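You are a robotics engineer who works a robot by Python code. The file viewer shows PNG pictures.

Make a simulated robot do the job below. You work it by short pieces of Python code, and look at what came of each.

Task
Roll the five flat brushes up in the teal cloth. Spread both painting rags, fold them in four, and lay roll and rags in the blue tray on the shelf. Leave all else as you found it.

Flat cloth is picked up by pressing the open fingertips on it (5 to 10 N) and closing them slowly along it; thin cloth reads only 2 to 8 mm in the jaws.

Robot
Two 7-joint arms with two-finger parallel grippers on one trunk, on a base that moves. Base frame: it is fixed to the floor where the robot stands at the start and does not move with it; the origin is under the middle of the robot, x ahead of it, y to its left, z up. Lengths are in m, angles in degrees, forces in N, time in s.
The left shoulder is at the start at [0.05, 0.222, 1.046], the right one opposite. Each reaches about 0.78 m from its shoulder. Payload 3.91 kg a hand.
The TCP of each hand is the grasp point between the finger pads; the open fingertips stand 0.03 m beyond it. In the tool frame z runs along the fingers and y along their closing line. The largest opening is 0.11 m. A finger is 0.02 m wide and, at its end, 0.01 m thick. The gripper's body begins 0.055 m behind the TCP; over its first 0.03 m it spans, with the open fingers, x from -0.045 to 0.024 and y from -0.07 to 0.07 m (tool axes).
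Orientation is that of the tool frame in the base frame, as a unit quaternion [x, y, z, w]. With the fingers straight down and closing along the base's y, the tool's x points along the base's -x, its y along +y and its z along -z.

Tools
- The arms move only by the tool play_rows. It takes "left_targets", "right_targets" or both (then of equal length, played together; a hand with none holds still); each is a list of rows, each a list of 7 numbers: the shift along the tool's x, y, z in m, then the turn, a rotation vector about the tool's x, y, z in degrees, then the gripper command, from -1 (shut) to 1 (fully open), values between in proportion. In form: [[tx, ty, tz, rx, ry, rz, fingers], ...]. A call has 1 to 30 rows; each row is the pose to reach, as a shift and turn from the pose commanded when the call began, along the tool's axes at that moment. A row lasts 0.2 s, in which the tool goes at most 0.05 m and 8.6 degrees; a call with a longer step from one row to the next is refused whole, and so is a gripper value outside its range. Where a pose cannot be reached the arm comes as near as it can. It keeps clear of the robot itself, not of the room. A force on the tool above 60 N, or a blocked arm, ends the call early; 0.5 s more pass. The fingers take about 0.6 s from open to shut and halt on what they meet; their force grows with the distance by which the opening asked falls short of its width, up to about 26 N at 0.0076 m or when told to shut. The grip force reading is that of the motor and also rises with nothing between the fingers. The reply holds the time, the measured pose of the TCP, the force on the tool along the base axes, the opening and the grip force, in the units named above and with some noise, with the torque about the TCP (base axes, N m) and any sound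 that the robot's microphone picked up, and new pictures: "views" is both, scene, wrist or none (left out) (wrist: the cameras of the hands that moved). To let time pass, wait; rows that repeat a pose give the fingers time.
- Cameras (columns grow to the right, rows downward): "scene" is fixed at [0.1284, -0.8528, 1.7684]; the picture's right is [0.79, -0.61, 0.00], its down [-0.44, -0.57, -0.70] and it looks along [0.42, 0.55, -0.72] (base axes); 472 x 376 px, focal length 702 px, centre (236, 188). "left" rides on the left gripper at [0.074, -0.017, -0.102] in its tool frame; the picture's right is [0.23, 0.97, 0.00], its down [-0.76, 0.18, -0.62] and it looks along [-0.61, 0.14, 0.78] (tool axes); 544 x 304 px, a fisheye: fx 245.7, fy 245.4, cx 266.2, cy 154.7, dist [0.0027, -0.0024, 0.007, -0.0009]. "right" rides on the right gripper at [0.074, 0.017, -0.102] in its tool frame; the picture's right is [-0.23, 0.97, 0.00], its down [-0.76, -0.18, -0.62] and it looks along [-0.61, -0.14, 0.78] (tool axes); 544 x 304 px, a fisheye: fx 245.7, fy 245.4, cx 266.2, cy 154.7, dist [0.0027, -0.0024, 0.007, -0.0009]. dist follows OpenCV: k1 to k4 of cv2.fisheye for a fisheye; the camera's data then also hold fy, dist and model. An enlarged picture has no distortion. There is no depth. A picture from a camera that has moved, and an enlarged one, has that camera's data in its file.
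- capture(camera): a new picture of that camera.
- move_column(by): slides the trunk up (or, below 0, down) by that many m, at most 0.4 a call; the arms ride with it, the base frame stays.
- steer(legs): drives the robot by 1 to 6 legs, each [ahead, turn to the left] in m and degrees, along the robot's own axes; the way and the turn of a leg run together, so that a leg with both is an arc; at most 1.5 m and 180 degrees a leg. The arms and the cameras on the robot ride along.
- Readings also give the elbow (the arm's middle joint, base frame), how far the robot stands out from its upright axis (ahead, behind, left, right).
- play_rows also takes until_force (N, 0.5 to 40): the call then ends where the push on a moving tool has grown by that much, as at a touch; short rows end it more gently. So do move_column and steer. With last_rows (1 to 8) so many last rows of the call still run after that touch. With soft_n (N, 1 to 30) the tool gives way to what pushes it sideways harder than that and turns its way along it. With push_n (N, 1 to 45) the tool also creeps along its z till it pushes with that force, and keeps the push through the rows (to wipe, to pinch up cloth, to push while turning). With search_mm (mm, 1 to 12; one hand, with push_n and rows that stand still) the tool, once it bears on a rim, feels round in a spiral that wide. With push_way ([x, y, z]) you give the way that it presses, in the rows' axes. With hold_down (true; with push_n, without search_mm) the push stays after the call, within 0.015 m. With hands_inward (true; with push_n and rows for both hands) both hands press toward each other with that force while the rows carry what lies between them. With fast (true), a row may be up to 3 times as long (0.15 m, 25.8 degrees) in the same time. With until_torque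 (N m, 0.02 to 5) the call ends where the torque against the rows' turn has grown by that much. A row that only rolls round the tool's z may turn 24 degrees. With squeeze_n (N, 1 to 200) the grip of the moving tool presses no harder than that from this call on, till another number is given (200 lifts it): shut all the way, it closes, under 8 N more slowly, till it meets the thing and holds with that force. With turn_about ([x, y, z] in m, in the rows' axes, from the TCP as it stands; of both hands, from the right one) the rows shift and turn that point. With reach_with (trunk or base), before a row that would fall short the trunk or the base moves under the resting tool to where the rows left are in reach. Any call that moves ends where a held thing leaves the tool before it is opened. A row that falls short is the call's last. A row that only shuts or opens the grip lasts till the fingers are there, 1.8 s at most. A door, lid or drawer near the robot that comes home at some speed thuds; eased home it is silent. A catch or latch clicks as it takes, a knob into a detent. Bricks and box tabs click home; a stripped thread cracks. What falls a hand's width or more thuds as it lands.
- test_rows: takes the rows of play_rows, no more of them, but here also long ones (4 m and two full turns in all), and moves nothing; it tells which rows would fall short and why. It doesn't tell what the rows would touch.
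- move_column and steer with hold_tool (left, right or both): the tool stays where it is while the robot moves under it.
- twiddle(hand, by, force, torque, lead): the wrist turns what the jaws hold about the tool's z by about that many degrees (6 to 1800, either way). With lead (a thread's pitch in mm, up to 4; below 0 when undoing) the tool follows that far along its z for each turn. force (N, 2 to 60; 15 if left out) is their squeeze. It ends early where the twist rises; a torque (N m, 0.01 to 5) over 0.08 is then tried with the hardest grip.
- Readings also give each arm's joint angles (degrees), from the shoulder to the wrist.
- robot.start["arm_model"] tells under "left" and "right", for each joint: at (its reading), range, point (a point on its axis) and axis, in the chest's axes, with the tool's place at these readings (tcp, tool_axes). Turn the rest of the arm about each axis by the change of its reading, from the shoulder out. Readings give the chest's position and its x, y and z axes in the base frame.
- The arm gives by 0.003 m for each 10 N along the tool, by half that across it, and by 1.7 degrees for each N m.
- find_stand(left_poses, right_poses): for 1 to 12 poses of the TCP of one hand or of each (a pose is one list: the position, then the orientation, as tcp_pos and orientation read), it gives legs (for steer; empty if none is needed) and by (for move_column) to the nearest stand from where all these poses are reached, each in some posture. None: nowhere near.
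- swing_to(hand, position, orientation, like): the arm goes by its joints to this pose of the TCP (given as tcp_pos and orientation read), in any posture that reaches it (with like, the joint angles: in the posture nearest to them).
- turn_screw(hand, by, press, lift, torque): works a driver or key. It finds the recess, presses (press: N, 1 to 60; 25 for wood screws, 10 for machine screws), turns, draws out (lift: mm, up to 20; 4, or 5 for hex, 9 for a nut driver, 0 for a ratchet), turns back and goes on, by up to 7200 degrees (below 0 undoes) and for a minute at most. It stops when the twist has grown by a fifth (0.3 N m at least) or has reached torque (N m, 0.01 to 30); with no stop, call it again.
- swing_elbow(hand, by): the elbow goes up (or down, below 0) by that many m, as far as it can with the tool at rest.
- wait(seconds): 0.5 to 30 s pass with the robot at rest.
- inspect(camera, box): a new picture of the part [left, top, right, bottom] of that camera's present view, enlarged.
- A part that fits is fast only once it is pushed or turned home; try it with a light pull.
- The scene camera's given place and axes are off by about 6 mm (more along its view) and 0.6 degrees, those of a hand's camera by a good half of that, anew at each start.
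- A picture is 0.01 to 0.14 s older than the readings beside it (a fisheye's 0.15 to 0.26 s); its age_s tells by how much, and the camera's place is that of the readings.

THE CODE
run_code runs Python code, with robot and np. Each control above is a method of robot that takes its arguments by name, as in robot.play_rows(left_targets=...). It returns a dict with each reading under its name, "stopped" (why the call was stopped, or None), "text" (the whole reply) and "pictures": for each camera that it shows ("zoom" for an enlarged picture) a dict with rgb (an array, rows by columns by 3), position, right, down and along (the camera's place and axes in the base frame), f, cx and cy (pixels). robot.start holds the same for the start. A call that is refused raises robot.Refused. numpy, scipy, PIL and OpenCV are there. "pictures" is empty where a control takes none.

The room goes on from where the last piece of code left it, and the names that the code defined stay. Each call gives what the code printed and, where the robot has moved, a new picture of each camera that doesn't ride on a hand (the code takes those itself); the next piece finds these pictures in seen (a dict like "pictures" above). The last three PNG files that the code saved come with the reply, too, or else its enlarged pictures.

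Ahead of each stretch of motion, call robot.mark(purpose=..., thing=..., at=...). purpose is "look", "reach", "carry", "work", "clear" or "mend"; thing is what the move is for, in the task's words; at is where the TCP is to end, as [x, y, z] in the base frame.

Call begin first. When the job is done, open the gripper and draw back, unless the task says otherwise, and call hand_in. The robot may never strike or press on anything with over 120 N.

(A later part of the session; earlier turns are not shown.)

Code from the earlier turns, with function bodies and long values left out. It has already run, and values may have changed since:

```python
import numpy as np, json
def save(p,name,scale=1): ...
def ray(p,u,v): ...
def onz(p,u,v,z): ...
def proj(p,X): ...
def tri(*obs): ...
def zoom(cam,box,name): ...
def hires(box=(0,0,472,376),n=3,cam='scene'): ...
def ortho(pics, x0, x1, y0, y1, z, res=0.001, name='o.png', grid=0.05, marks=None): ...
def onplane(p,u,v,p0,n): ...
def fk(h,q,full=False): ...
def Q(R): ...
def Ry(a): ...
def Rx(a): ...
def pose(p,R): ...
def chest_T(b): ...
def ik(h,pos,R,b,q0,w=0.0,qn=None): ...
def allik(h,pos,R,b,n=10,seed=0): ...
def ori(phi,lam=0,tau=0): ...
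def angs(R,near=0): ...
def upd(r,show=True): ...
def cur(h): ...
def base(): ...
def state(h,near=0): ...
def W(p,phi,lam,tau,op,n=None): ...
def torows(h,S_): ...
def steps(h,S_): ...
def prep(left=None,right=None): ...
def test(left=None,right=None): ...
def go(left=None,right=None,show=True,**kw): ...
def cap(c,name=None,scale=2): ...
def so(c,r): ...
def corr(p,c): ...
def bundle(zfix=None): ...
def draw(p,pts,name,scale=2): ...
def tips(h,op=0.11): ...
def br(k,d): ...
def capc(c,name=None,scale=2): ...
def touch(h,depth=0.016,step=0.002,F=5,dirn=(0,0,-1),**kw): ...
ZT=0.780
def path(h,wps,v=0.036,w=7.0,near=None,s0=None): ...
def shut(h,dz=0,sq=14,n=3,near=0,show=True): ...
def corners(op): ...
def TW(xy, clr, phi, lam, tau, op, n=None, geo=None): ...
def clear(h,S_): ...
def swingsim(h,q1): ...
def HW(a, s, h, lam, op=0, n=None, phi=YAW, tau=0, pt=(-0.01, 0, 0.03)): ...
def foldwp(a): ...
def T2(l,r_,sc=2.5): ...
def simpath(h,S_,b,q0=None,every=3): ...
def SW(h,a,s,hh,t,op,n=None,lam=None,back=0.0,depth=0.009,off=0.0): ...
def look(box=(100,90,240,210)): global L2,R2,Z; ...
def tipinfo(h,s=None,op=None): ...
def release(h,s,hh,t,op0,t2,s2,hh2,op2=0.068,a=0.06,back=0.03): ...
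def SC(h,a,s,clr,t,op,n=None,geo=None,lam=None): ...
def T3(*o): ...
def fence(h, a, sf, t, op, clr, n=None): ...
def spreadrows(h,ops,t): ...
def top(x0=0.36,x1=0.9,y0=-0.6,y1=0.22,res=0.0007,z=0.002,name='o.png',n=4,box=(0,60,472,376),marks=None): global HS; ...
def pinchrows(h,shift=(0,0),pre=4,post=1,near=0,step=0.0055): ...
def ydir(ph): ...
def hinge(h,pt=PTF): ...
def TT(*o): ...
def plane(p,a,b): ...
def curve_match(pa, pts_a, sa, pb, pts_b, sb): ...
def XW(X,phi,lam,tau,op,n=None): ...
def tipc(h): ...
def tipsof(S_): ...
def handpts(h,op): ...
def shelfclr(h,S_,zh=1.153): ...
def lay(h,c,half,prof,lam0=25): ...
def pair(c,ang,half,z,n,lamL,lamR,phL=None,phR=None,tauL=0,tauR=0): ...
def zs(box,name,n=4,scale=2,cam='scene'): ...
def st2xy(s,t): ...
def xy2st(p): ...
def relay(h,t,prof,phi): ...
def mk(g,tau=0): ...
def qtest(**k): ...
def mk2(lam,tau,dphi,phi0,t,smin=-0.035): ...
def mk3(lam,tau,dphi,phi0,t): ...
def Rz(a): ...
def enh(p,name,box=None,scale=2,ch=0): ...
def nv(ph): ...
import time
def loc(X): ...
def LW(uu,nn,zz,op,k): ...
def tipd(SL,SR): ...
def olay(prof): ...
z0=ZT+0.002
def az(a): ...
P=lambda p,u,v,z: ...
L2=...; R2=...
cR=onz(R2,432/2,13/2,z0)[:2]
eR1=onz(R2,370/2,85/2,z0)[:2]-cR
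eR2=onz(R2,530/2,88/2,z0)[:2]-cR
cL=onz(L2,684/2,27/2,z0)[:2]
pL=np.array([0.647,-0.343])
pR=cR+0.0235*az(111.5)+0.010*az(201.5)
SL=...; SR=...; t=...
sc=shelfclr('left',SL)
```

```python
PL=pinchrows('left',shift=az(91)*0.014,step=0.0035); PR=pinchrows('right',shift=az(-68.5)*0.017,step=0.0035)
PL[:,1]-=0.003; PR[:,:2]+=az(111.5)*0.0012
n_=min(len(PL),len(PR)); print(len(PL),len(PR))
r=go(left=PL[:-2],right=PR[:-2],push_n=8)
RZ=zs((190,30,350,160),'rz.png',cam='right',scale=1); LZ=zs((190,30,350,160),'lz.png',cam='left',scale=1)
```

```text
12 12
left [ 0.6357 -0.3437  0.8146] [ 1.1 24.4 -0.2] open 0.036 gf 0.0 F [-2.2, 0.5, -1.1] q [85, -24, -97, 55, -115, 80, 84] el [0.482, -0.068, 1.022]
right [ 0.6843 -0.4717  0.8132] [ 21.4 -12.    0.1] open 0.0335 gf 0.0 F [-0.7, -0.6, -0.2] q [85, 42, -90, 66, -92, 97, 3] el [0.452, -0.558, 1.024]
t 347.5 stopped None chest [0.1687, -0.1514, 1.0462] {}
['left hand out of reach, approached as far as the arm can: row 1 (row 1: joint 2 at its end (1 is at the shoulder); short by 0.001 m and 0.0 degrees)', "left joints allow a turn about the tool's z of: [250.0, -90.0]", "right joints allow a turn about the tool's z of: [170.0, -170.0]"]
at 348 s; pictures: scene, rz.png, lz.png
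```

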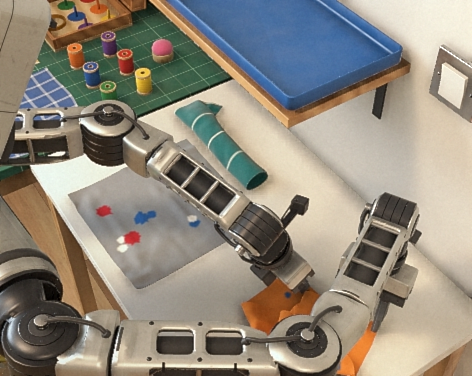

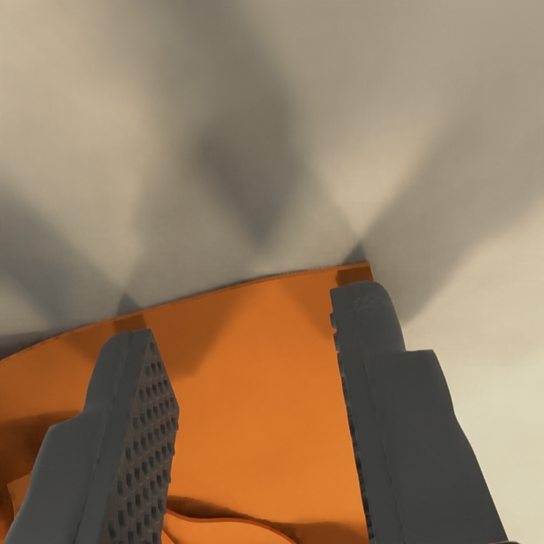

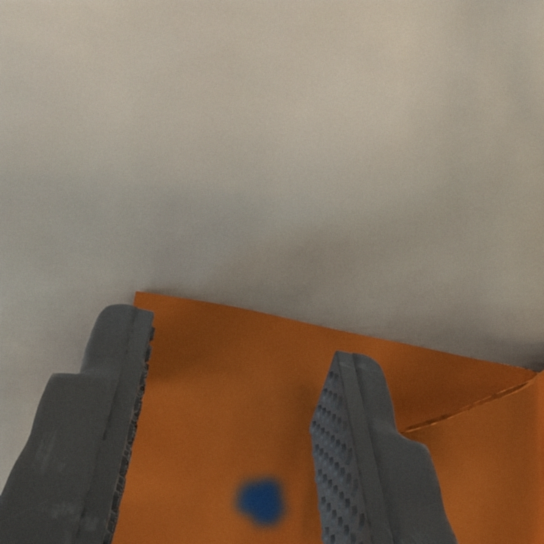

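```python
pL=np.array([0.648,-0.3455])
SL=path('left',[TW(pL,0.004,-6,33,0,0.036,2)])
chk=np.vstack([SL,[SL[-1]+[0.006,-0.006,-0.010,0,0,0,0]]])
t=qtest(left=chk); print(t)
if 'every row' in t:
    r=go(left=SL)
    PL=pinchrows('left',shift=az(84)*0.016,step=0.0035); PR=pinchrows('right',shift=az(-68.5)*0.017,step=0.0035)
    print(len(PL),len(PR))
    r=go(left=PL[:-2],right=PR[:-2],push_n=8)
    RZ=zs((190,30,350,160),'rz.png',cam='right',scale=1); LZ=zs((190,30,350,160),'lz.png',cam='left',scale=1)
```

```text
every row is in reach
left [ 0.6313 -0.3443  0.8144] [-6.1 32.8  0. ] open 0.036 gf 0.0 F [-0.6, -0.8, -1.8] q [82, -20, -96, 66, -128, 79, 85] el [0.49, -0.049, 1.007]
right [ 0.6843 -0.4718  0.813 ] [ 21.4 -12.    0.1] open 0.0335 gf 0.1 F [-1.1, -1.0, 0.0] q [85, 42, -90, 66, -92, 97, 3] el [0.452, -0.558, 1.024]
t 348.5 stopped None chest [0.1686, -0.1514, 1.0458] {}
["left joints allow a turn about the tool's z of: [260.0, -100.0]"]
12 7
left [ 0.6361 -0.3355  0.812 ] [-6.4 33.3  0.1] open 0.0128 gf 0.1 F [-3.2, -2.9, 7.1] q [82, -18, -97, 67, -129, 79, 85] el [0.493, -0.041, 1.006]
right [ 0.6832 -0.4708  0.8126] [ 21.4 -11.6  -0.1] open 0.0119 gf 0.1 F [-3.1, 0.8, 10.1] q [84, 42, -90, 67, -92, 97, 3] el [0.451, -0.559, 1.023]
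t 351.7 stopped None chest [0.1673, -0.1508, 1.0458] {}
["left joints allow a turn about the tool's z of: [260.0, -100.0]", "right joints allow a turn about the tool's z of: [170.0, -170.0]"]
at 352 s; pictures: scene, rz.png, lz.png
```

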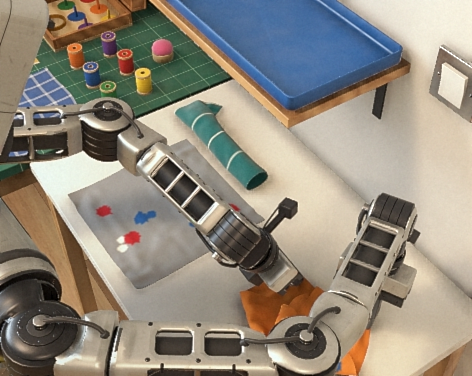

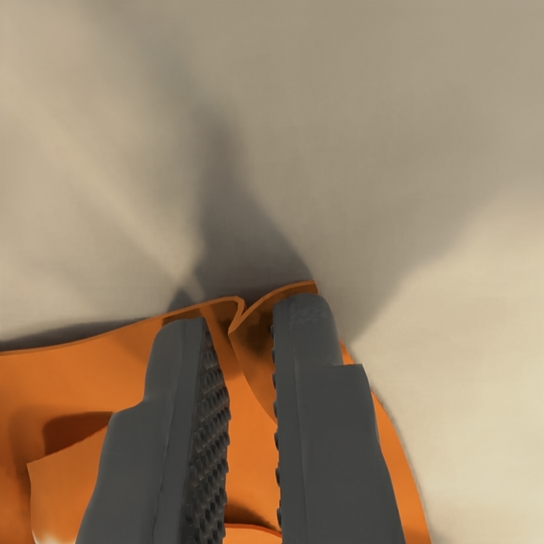

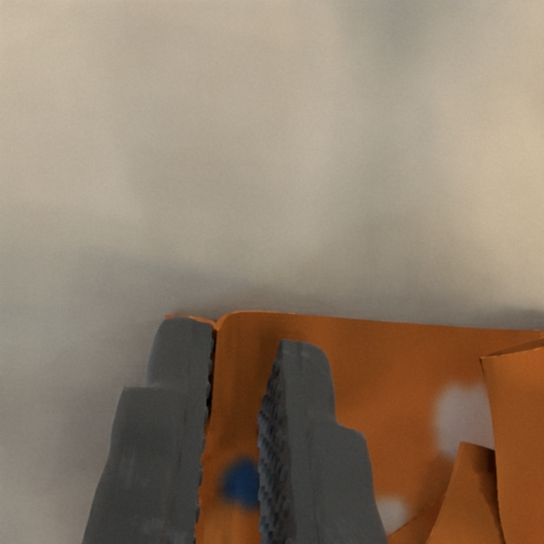

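```python
PL=pinchrows('left',shift=az(84)*0.004,pre=1,step=0.0035); PR=pinchrows('right',shift=(0,0),pre=1,step=0.0035)
sl=state('left'); sr=state('right')
PL=np.array([np.r_[sl[:2]+az(84)*0.005,sl[2:6],0.0]]*2); PR=np.array([np.r_[sr[:6],0.0]]*2)
r=go(left=PL,right=PR,push_n=8,squeeze_n=14)
RZ=zs((190,30,350,160),'rz.png',cam='right',scale=1); LZ=zs((190,30,350,160),'lz.png',cam='left',scale=1)
```

```text
left [ 0.6368 -0.3307  0.812 ] [-6.  33.1 -0. ] open 0.0023 gf 13.6 F [-2.0, -2.6, 8.5] q [82, -17, -96, 68, -128, 79, 85] el [0.495, -0.036, 1.006]
right [ 0.6832 -0.4718  0.8126] [ 21.5 -11.5  -0.3] open 0.0025 gf 13.8 F [-1.1, 0.4, 9.5] q [84, 42, -90, 67, -92, 97, 3] el [0.45, -0.56, 1.023]
t 352.9 stopped None chest [0.1676, -0.151, 1.0458] {}
["left joints allow a turn about the tool's z of: [260.0, -100.0]", "right joints allow a turn about the tool's z of: [170.0, -170.0]"]
at 353 s; pictures: scene, rz.png, lz.png
```

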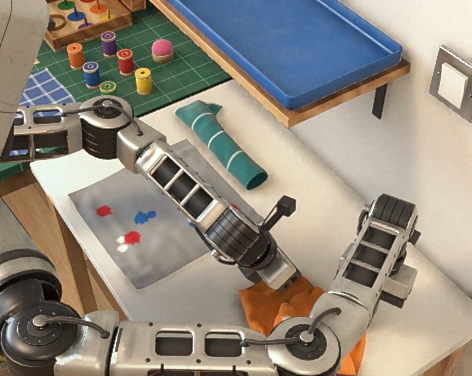

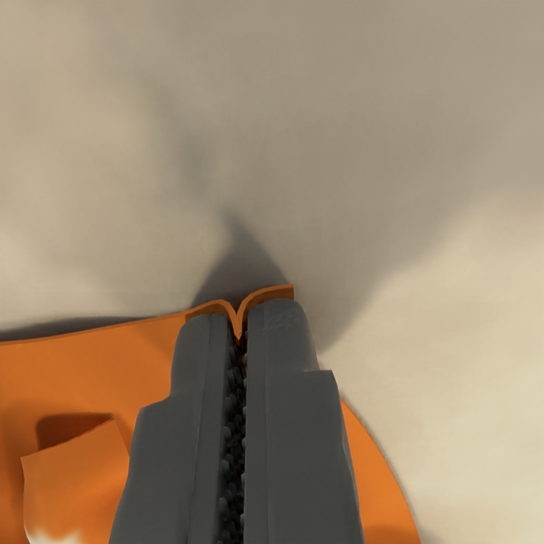

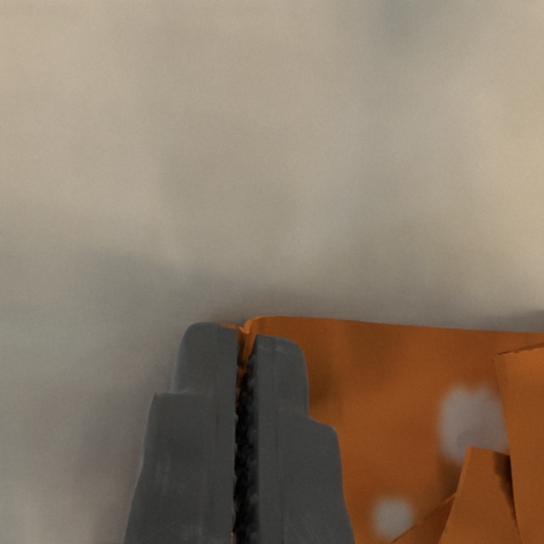

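```python
wl=[XW((0.64,-0.312,0.83),-4,32,0,0,2),XW((0.595,-0.298,0.93),-2,28,0,0,4),XW((0.595,-0.294,1.055),0,30,0,0,5)]
wr=[XW((0.662,-0.478,0.83),15,-6,0,0,2),XW((0.60,-0.478,0.93),5,5,0,0,4),XW((0.595,-0.477,1.055),0,12,0,0,5)]
SL=path('left',wl); SR=path('right',wr); print(tipd(SL,SR))
t=qtest(left=SL,right=SR); print(t); sc=shelfclr('left',SL); sc2=shelfclr('right',SR)
if 'every row' in t and min(sc,sc2)>0.012:
    robot.mark(purpose='mend',thing='orange painting rag, hung open to fold it anew',at=[float(v) for v in SR[-1][:3]])
    r=go(left=SL,right=SR)
    time.sleep(1)
    R2=capc('right','r.png',2); L2=capc('left','l.png',2); Z=zs((200,150,400,370),'z.png')
```

```text
[0.158, 0.167, 0.172, 0.176, 0.178, 0.18, 0.181, 0.182, 0.183, 0.183, 0.183]
every row is in reach
left hand-shelf 0.017
right hand-shelf 0.127
left [ 0.5825 -0.2936  1.0762] [-0.1 29.7  0.1] open 0.0023 gf 13.8 F [0.1, -0.1, -1.4] q [119, -12, -82, 74, -93, 98, 85] el [0.47, -0.011, 1.186]
right [ 0.5899 -0.4779  1.0796] [ 0.3 11.6 -0.1] open 0.0025 gf 13.3 F [-0.7, -1.9, -1.0] q [113, 62, -77, 98, -81, 112, 38] el [0.359, -0.628, 1.112]
t 356.0 stopped None chest [0.1687, -0.1515, 1.0463] {}
["left joints allow a turn about the tool's z of: [250.0, -90.0]", "right joints allow a turn about the tool's z of: [130.0, -210.0]"]
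at 358 s; pictures: scene, r.png, l.png, z.png
```

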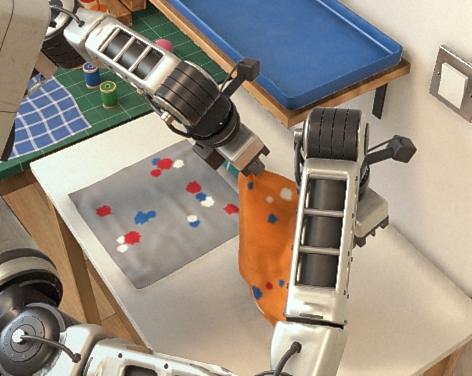

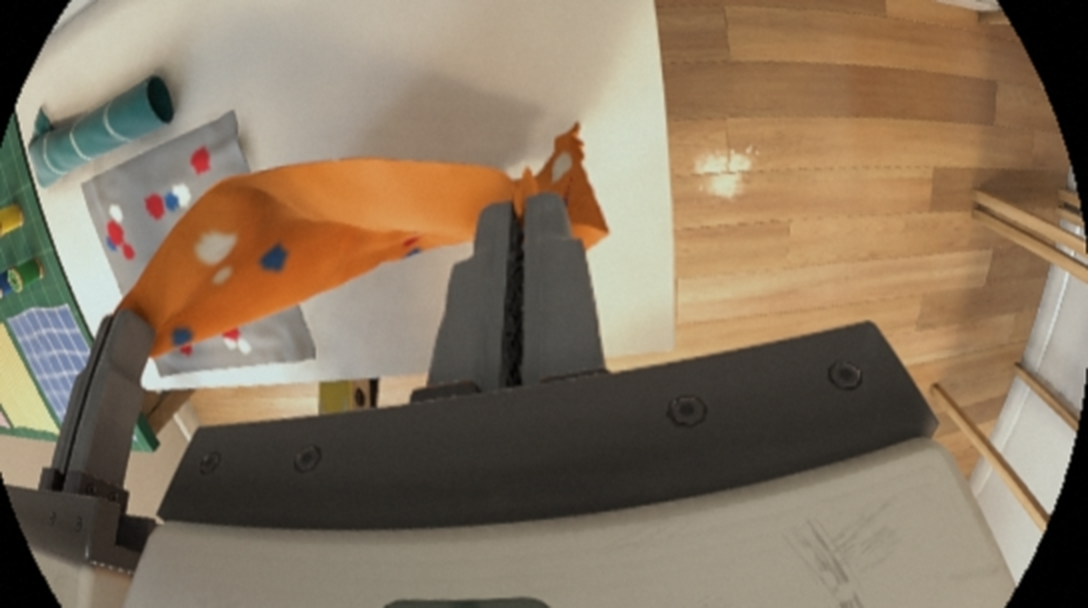

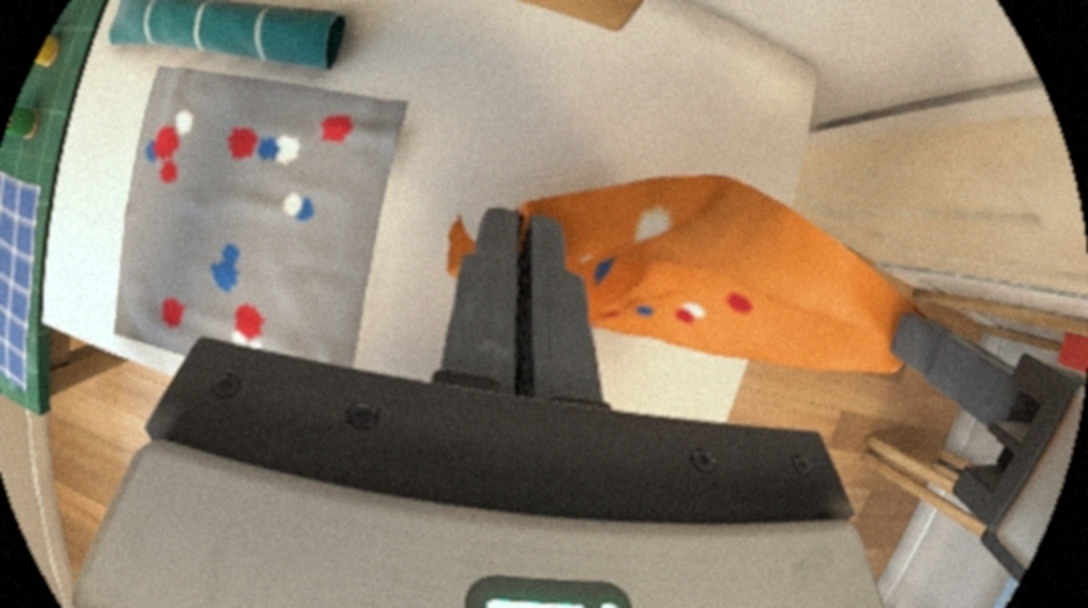

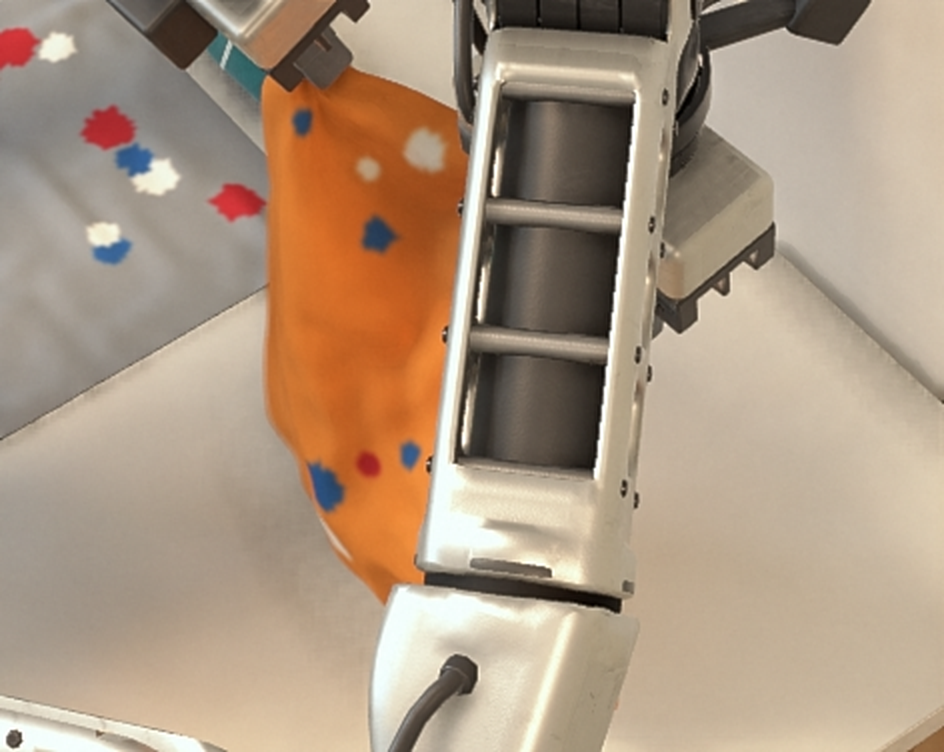

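```python
for zz in (0.79,0.81,0.83): print(zz,P(L2,457,215,zz),P(R2,577,125,zz),P(R2,608,232,zz+0.1))
curve_match(L2,[(530,205),(600,188),(660,177),(720,176),(780,200),(850,255),(910,290)],2,R2,[(120,305),(160,245),(200,198),(230,177),(300,162),(380,158),(450,165),(505,175)],2)
print(TT((Z,321,487,2),(R2,412,252,2)),TT((Z,410,455,2),(L2,645,311,2)),TT((Z,368,464,2),(L2,606,318,2)))
RZ=zs((240,40,330,135),'rz.png',cam='right',scale=1); LZ=zs((200,80,290,170),'lz.png',cam='left',scale=1)
```

```text
0.79 [ 0.6058 -0.2637  0.79  ] [ 0.5943 -0.5023  0.79  ] [ 0.5343 -0.5065  0.89  ]
0.81 [ 0.6054 -0.2645  0.81  ] [ 0.5965 -0.5019  0.81  ] [ 0.5413 -0.5057  0.91  ]
0.83 [ 0.605  -0.2653  0.83  ] [ 0.5987 -0.5015  0.83  ] [ 0.5482 -0.5048  0.93  ]
(530, 205) (array([ 0.6081, -0.2958,  1.05  ]), [0.0, 0.0]) [122. 302.]
(600, 188) (array([ 0.619 , -0.3182,  1.0437]), [0.0, 0.0]) [148. 263.]
(660, 177) (array([ 0.629 , -0.3403,  1.038 ]), [0.0, 0.0]) [179. 223.]
(720, 176) (array([ 0.6344, -0.3609,  1.0439]), [0.0, 0.0]) [199. 200.]
(780, 200) (array([ 0.6252, -0.3647,  1.0791]), [0.0, 0.0]) [153. 256.]
(850, 255) (array([ 0.6227, -0.4403,  1.0336]), [0.0, 0.0]) [404. 160.]
(910, 290) (array([ 0.6148, -0.4693,  1.0496]), [0.0, 0.0]) [488. 172.]
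(array([ 0.5407, -0.3675,  0.8682]), [0.0011, 0.0011]) (array([ 0.5665, -0.3971,  0.9042]), [0.0009, 0.0009]) (array([ 0.5563, -0.3787,  0.8859]), [0.0009, 0.0009])
at 358 s; pictures: rz.png, lz.png
```

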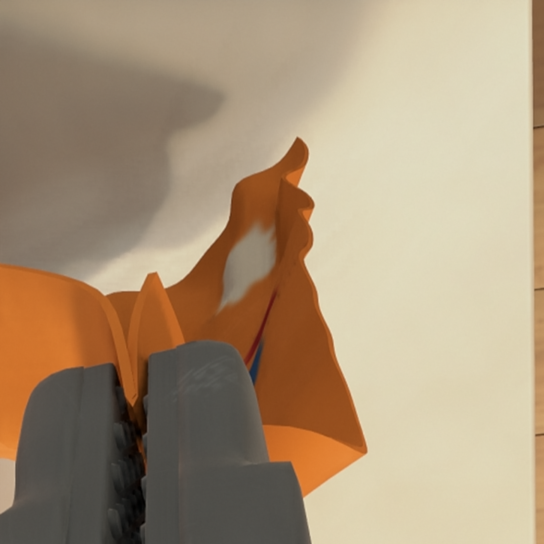

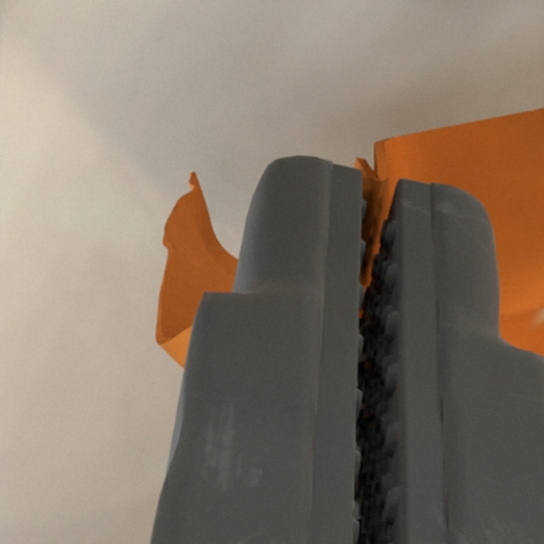

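```python
prof=[(0.63,0.272,45,32,3),(0.652,0.258,52,42,2),(0.635,0.24,50,40,2),(0.59,0.205,45,32,3),(0.545,0.16,38,22,3),(0.512,0.122,32,12,3)]
wl=[XW((x,-0.289,ZT+hh),0,ll,0,0,k) for x,hh,ll,lr,k in prof]
wr=[XW((x,-0.484,ZT+hh),0,lr,0,0,k) for x,hh,ll,lr,k in prof]
SL=path('left',wl); SR=path('right',wr)
t=qtest(left=SL,right=SR); print(t); sc=shelfclr('left',SL); sc2=shelfclr('right',SR)
if 'every row' in t and min(sc,sc2)>0.012:
    robot.mark(purpose='work',thing='orange painting rag, lower half laid for the first fold',at=[float(v) for v in SR[-1][:3]])
    r=go(left=SL,right=SR)
    R2=capc('right','r.png',2); L2=capc('left','l.png',2); Z=zs((200,190,400,376),'z.png')
```

```text
every row is in reach
left hand-shelf 0.034
right hand-shelf 0.130
left [ 0.4954 -0.2894  0.9262] [ 0.2 32.2  0.3] open 0.0023 gf 13.3 F [-0.9, 0.6, -1.5] q [108, -14, -93, 101, -103, 94, 115] el [0.49, -0.022, 1.132]
right [ 0.5058 -0.4831  0.9314] [-0.2 12.   0.3] open 0.0025 gf 13.5 F [0.2, -1.2, -0.3] q [95, 86, -79, 131, -87, 93, 44] el [0.255, -0.67, 1.054]
t 362.1 stopped None chest [0.1686, -0.1514, 1.0463] {}
["left joints allow a turn about the tool's z of: [280.0, -60.0]", "right joints allow a turn about the tool's z of: [120.0, -210.0]"]
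at 362 s; pictures: scene, r.png, l.png, z.png
```

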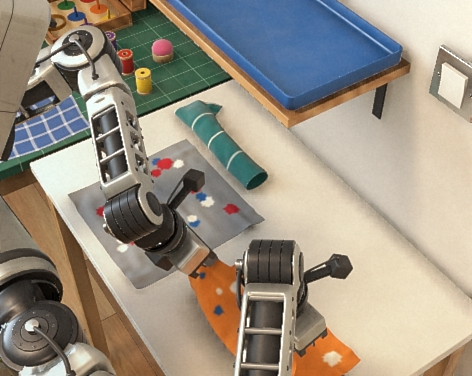

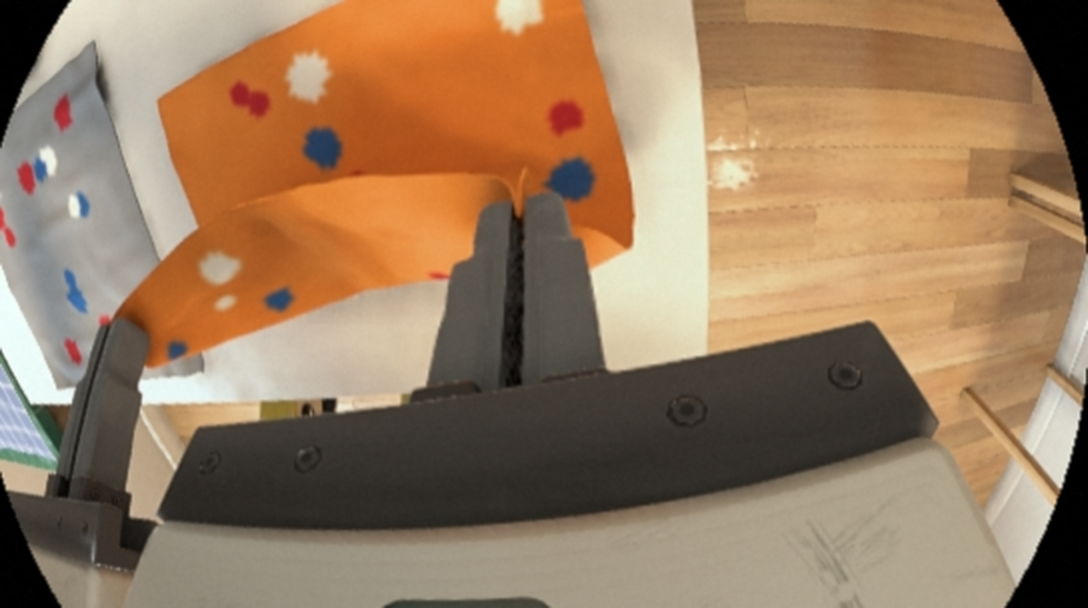

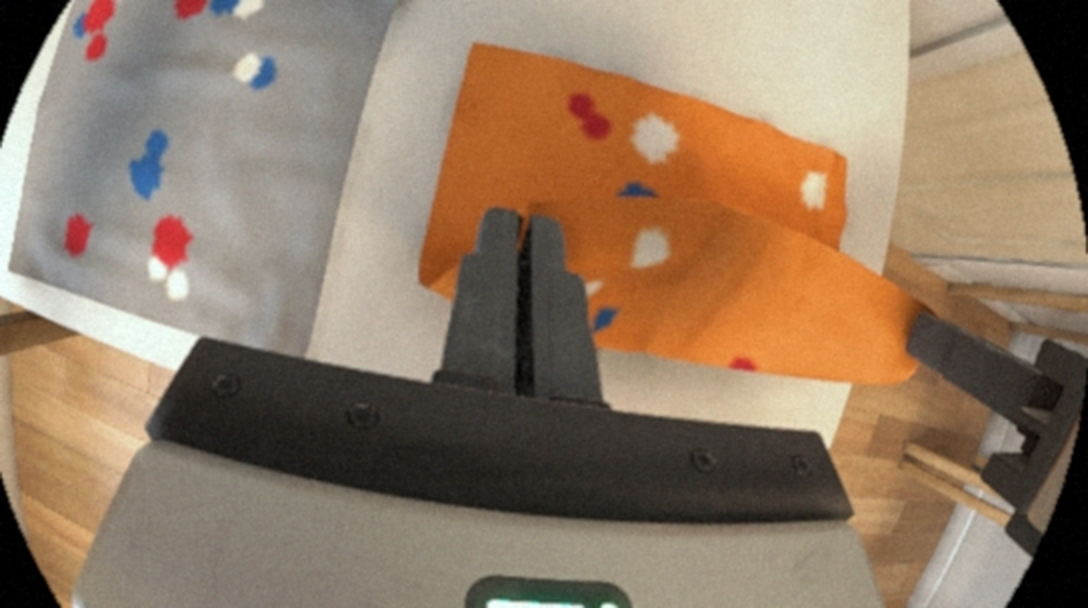

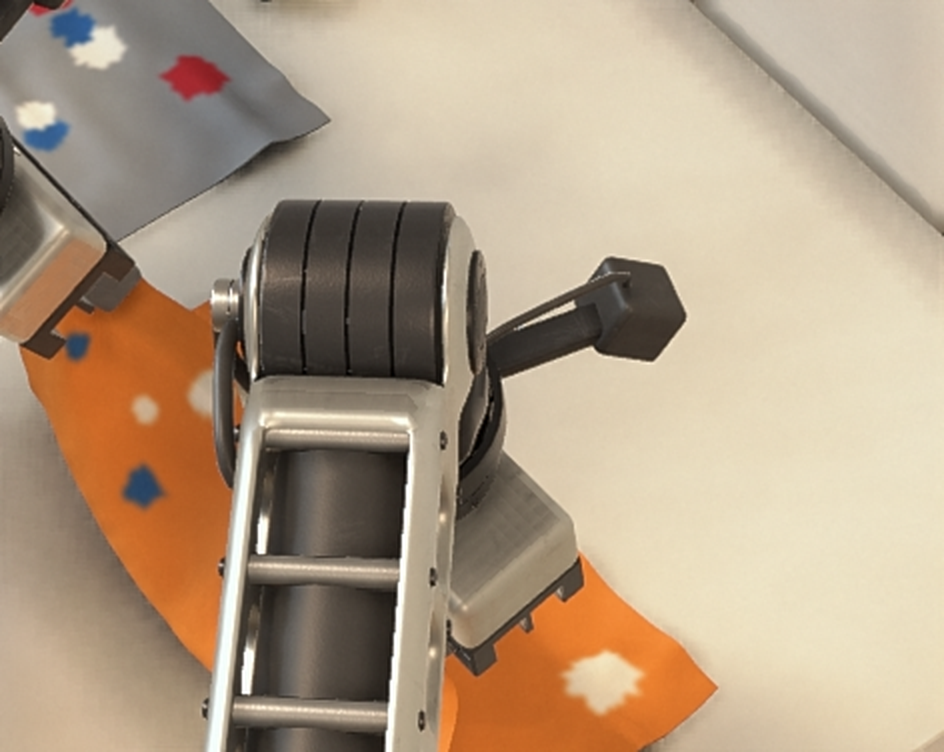

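```python
hL=onz(L2,473/2,43/2,z0)[:2]; hL2=onz(R2,158/2,100/2,z0)[:2]; hR=onz(Z,717/2,688/2,z0)[:2]; hR2=onz(L2,845/2,156/2,z0)[:2]
print(hL,hL2,hR,hR2)
ef=(hR-hL)/np.linalg.norm(hR-hL); nf=np.array([-ef[1],ef[0]]); mid=(hL+hR)/2; ph=np.degrees(np.arctan2(nf[1],nf[0])); print(ph,np.linalg.norm(hR-hL))
gL=mid-ef*0.098-nf*0.012; gR=mid+ef*0.098-nf*0.013; print(gL,gR)
sL=tipc('left')[:2]; sR=tipc('right')[:2]
prof=[(0.12,0.098,2),(0.48,0.062,3),(0.85,0.025,3),(1.0,0.0085,3)]
wl=[TW(sL+(gL-sL)*f,hh,ph*f,32-2*f,0,0,k) for f,hh,k in prof]
wr=[TW(sR+(gR-sR)*f,hh,ph*f,12-20*f,0,0,k) for f,hh,k in prof]
SL=path('left',wl); SR=path('right',wr); print(tipd(SL,SR))
t=qtest(left=SL,right=SR); print(t); sc=shelfclr('left',SL)
if 'every row' in t and sc>0.012 and abs(np.linalg.norm(hR-hL)-0.268)<0.015:
    robot.mark(purpose='work',thing='orange painting rag, first fold',at=[float(v) for v in SR[-1][:3]])
    r=go(left=SL,right=SR)
    R2=capc('right','r.png',2); L2=capc('left','l.png',2); Z=zs((200,190,400,376),'z.png')
```

```text
[ 0.6236 -0.2519] [ 0.6256 -0.2524] [ 0.6278 -0.5214] [ 0.627  -0.5153]
0.8954028645748728 0.26957638332750367
[ 0.6122 -0.2888] [ 0.6142 -0.4848]
[0.194, 0.194, 0.194, 0.195, 0.195, 0.195, 0.195, 0.196, 0.196, 0.196, 0.196]
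every row is in reach
left hand-shelf 0.098
left [ 0.5974 -0.2893  0.8197] [ 0.6 30.1 -0.4] open 0.0023 gf 13.2 F [-0.1, -0.9, 0.3] q [95, -12, -107, 84, -114, 78, 104] el [0.505, -0.012, 1.066]
right [ 0.6186 -0.4844  0.8195] [ 0.7 -7.9 -0.2] open 0.0025 gf 13.8 F [-1.5, -0.9, -0.4] q [86, 58, -92, 90, -88, 92, 31] el [0.39, -0.617, 1.034]
t 364.7 stopped None chest [0.1688, -0.1514, 1.0456] {}
["left joints allow a turn about the tool's z of: [280.0, -100.0]", "right joints allow a turn about the tool's z of: [140.0, -200.0]"]
at 365 s; pictures: scene, r.png, l.png, z.png
```

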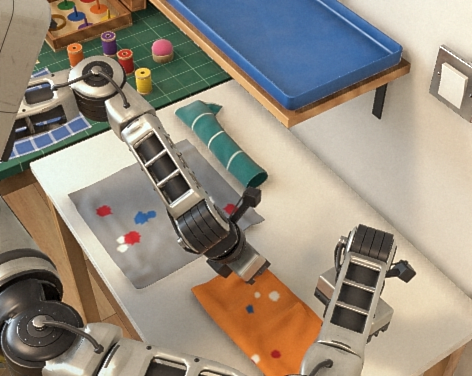

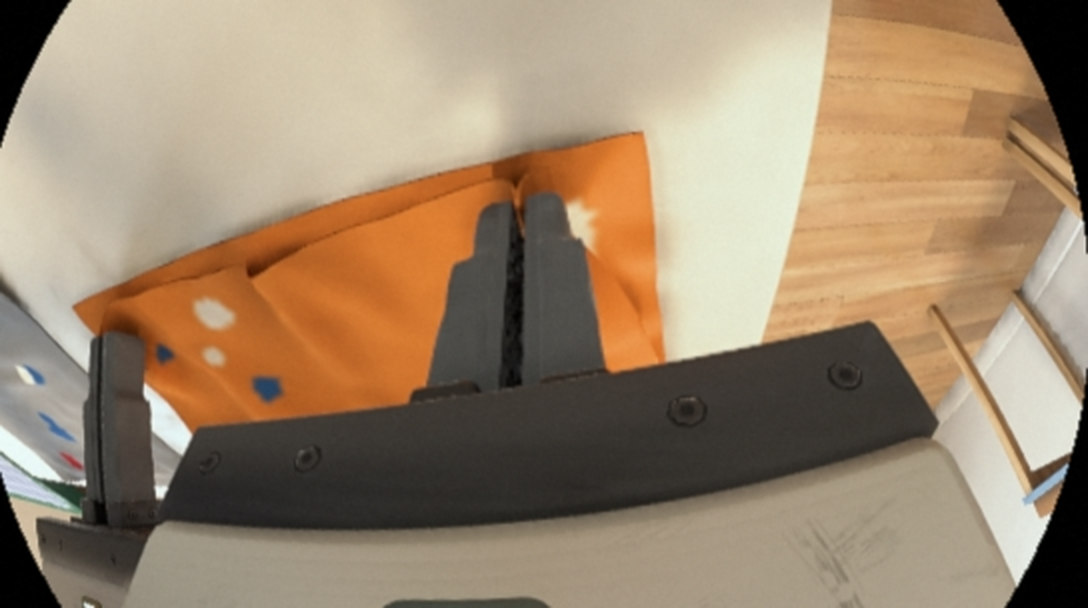

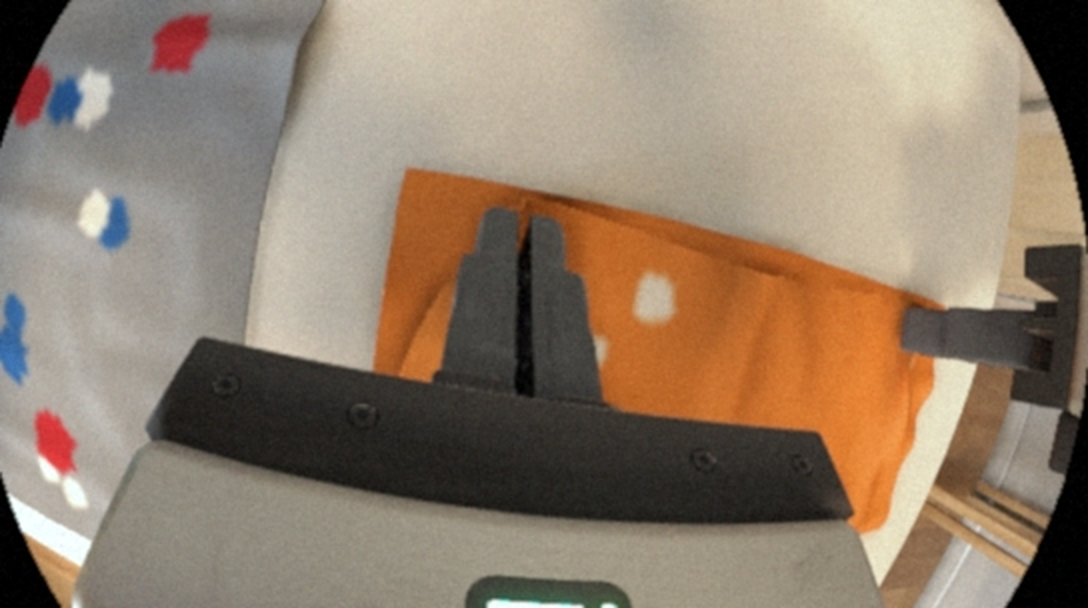

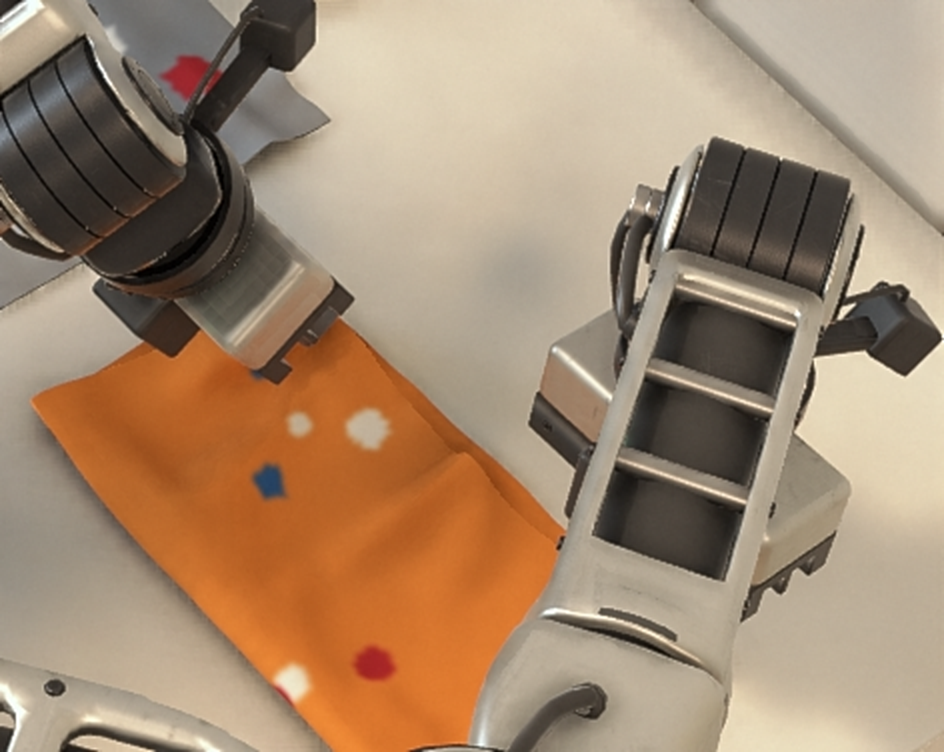

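```python
pl=tipc('left')[:2]; pr=tipc('right')[:2]
seq=[(0.008,0.0075,0.016),(0.017,0.007,0.032),(0.028,0.007,0.038),(0.040,0.007,0.040),(0.052,0.008,0.040),(0.060,0.02,0.040),(0.062,0.036,0.040)]
wl=[TW(pl+[0.003-0.02*(c>0.03),a],c,0.6,30,0,o,1) for a,c,o in seq]+[TW((0.575,-0.205),0.05,-5,20,-5,0.036,3)]
wr=[TW(pr+[0.005-0.012*(c>0.03),-a*0.95],c,0.7,-8*(c<0.03),0,o,1) for a,c,o in seq]+[TW((0.585,-0.49),0.05,0.7,0,0,0.046,3)]
SL=path('left',wl); SR=path('right',wr)
t=qtest(left=SL,right=SR); print(t); sc=shelfclr('left',SL)
if 'every row' in t and sc>0.012:
    robot.mark(purpose='clear',thing='orange painting rag, corners stroked flat',at=[float(v) for v in SR[-1][:3]])
    r=go(left=SL,right=SR)
    R2=capc('right','r.png',2); L2=capc('left','l.png',2); top(0.42,0.72,-0.58,-0.20,res=0.0004,name='o.png',box=(170,200,400,376))
```

```text
every row is in reach
left hand-shelf 0.081
left [ 0.5654 -0.2021  0.8645] [-4.9 19.8 -4.8] open 0.0371 gf 0.2 F [-1.0, -0.3, -2.1] q [100, 10, -100, 107, -103, 75, 96] el [0.512, 0.102, 1.095]
right [ 0.585  -0.4903  0.8604] [0.7 0.1 0.3] open 0.0464 gf 0.2 F [-2.0, -1.8, -1.0] q [91, 69, -91, 106, -89, 90, 36] el [0.341, -0.646, 1.049]
t 367.3 stopped None chest [0.1687, -0.1513, 1.0466] {}
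["left joints allow a turn about the tool's z of: [270.0, -100.0]", "right joints allow a turn about the tool's z of: [130.0, -200.0]"]
at 367 s; pictures: scene, r.png, l.png, o.png
```

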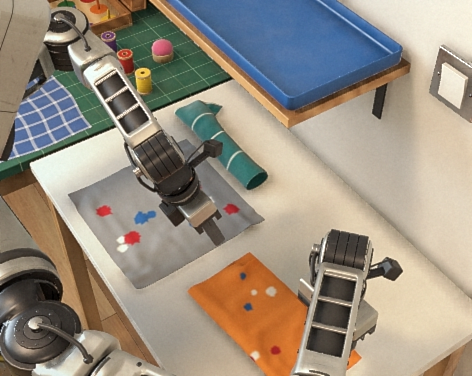

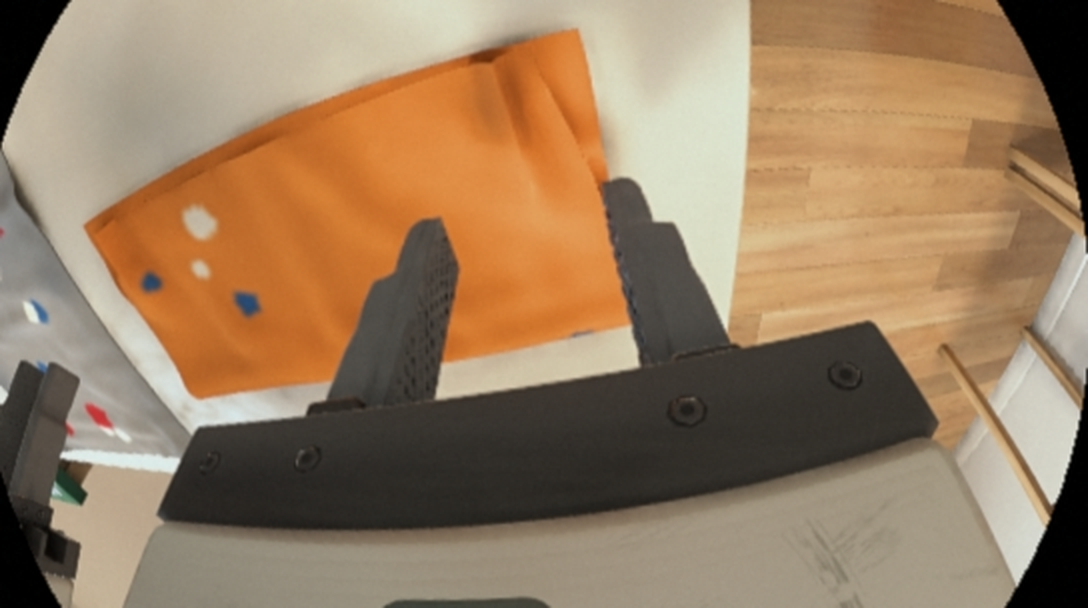

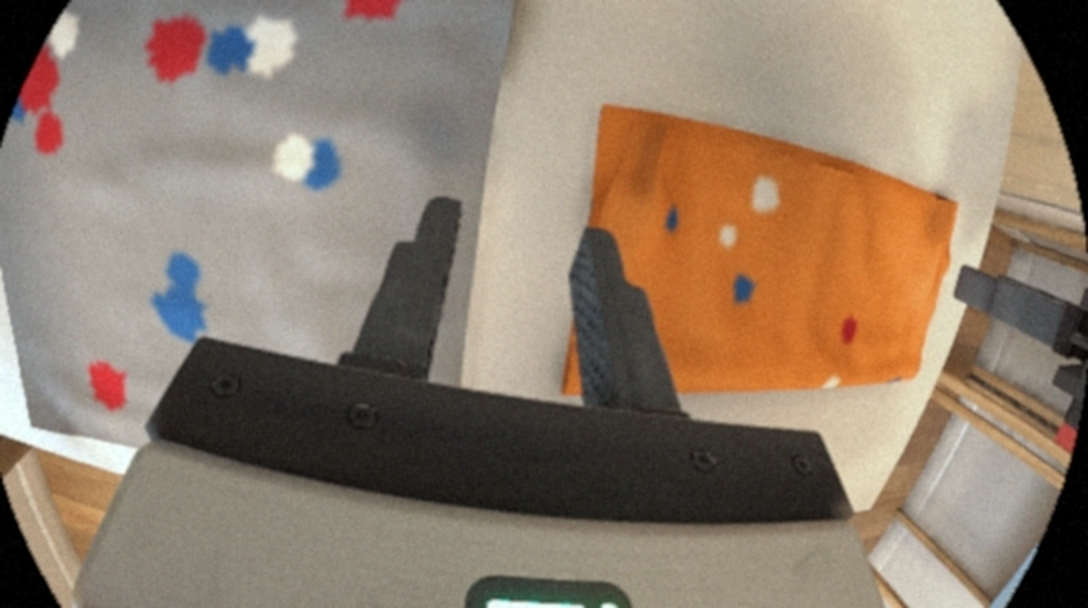

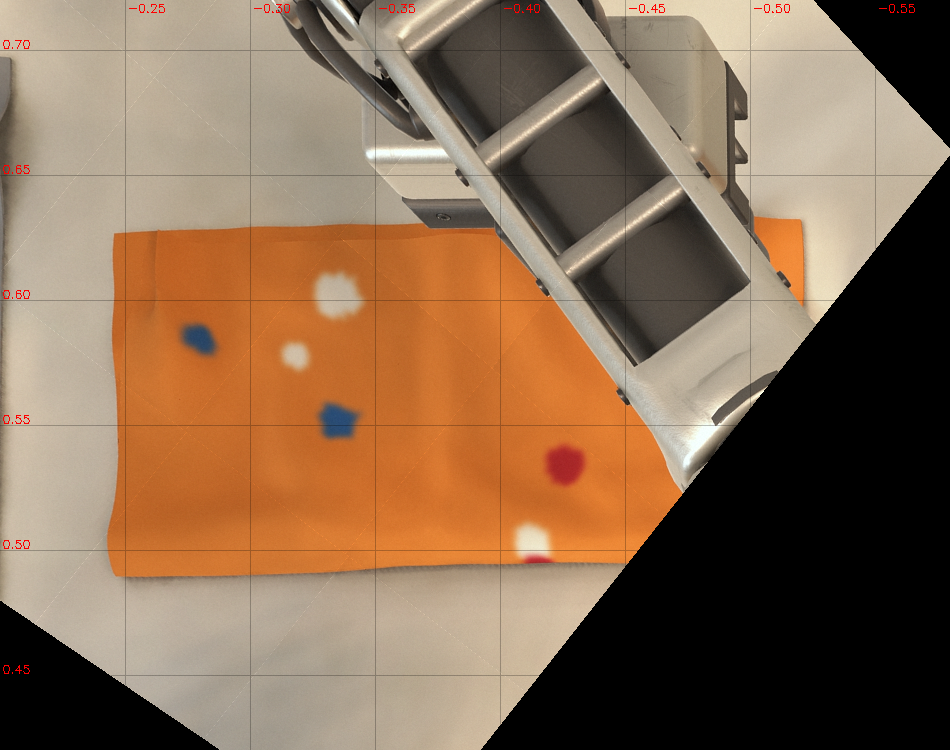

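```python
po=np.array([0.562,-0.3835])
SR=path('right',[TW(po+[0.004,-0.025],0.035,1,0,0,0.05,3),TW(po,0.0065,1,0,0,0.05,3)])
t=qtest(right=SR); print(t)
if 'every row' in t:
    robot.mark(purpose='reach',thing='orange painting rag, midline for the second fold',at=[float(v) for v in SR[-1][:3]])
    r=go(right=SR,show=False)
    PR=pinchrows('right',shift=(0,0),step=0.0035); print(len(PR),PR[:,6])
    r=go(right=PR[:-2],push_n=9)
    RZ=zs((150,0,370,170),'rz.png',cam='right'); Z=zs((200,230,370,376),'z.png')
```

```text
every row is in reach
16 [0.05   0.05   0.05   0.05   0.0464 0.0427 0.0391 0.0354 0.0318 0.0281
 0.0244 0.0208 0.0171 0.0135 0.     0.    ]
left [ 0.5652 -0.2019  0.8648] [-4.8 19.8 -4.9] open 0.0371 gf 0.1 F [-0.7, -0.2, -1.8] q [100, 10, -100, 107, -104, 75, 96] el [0.512, 0.102, 1.095]
right [ 0.5625 -0.3828  0.8118] [ 1.3  0.1 -0. ] open 0.0135 gf 2.9 F [-0.6, -0.9, 9.1] q [86, 58, -94, 115, -95, 84, 56] el [0.393, -0.615, 1.032]
t 372.3 stopped None chest [0.1681, -0.1511, 1.0469] {}
["right joints allow a turn about the tool's z of: [110.0, -230.0]"]
at 372 s; pictures: scene, rz.png, z.png
```

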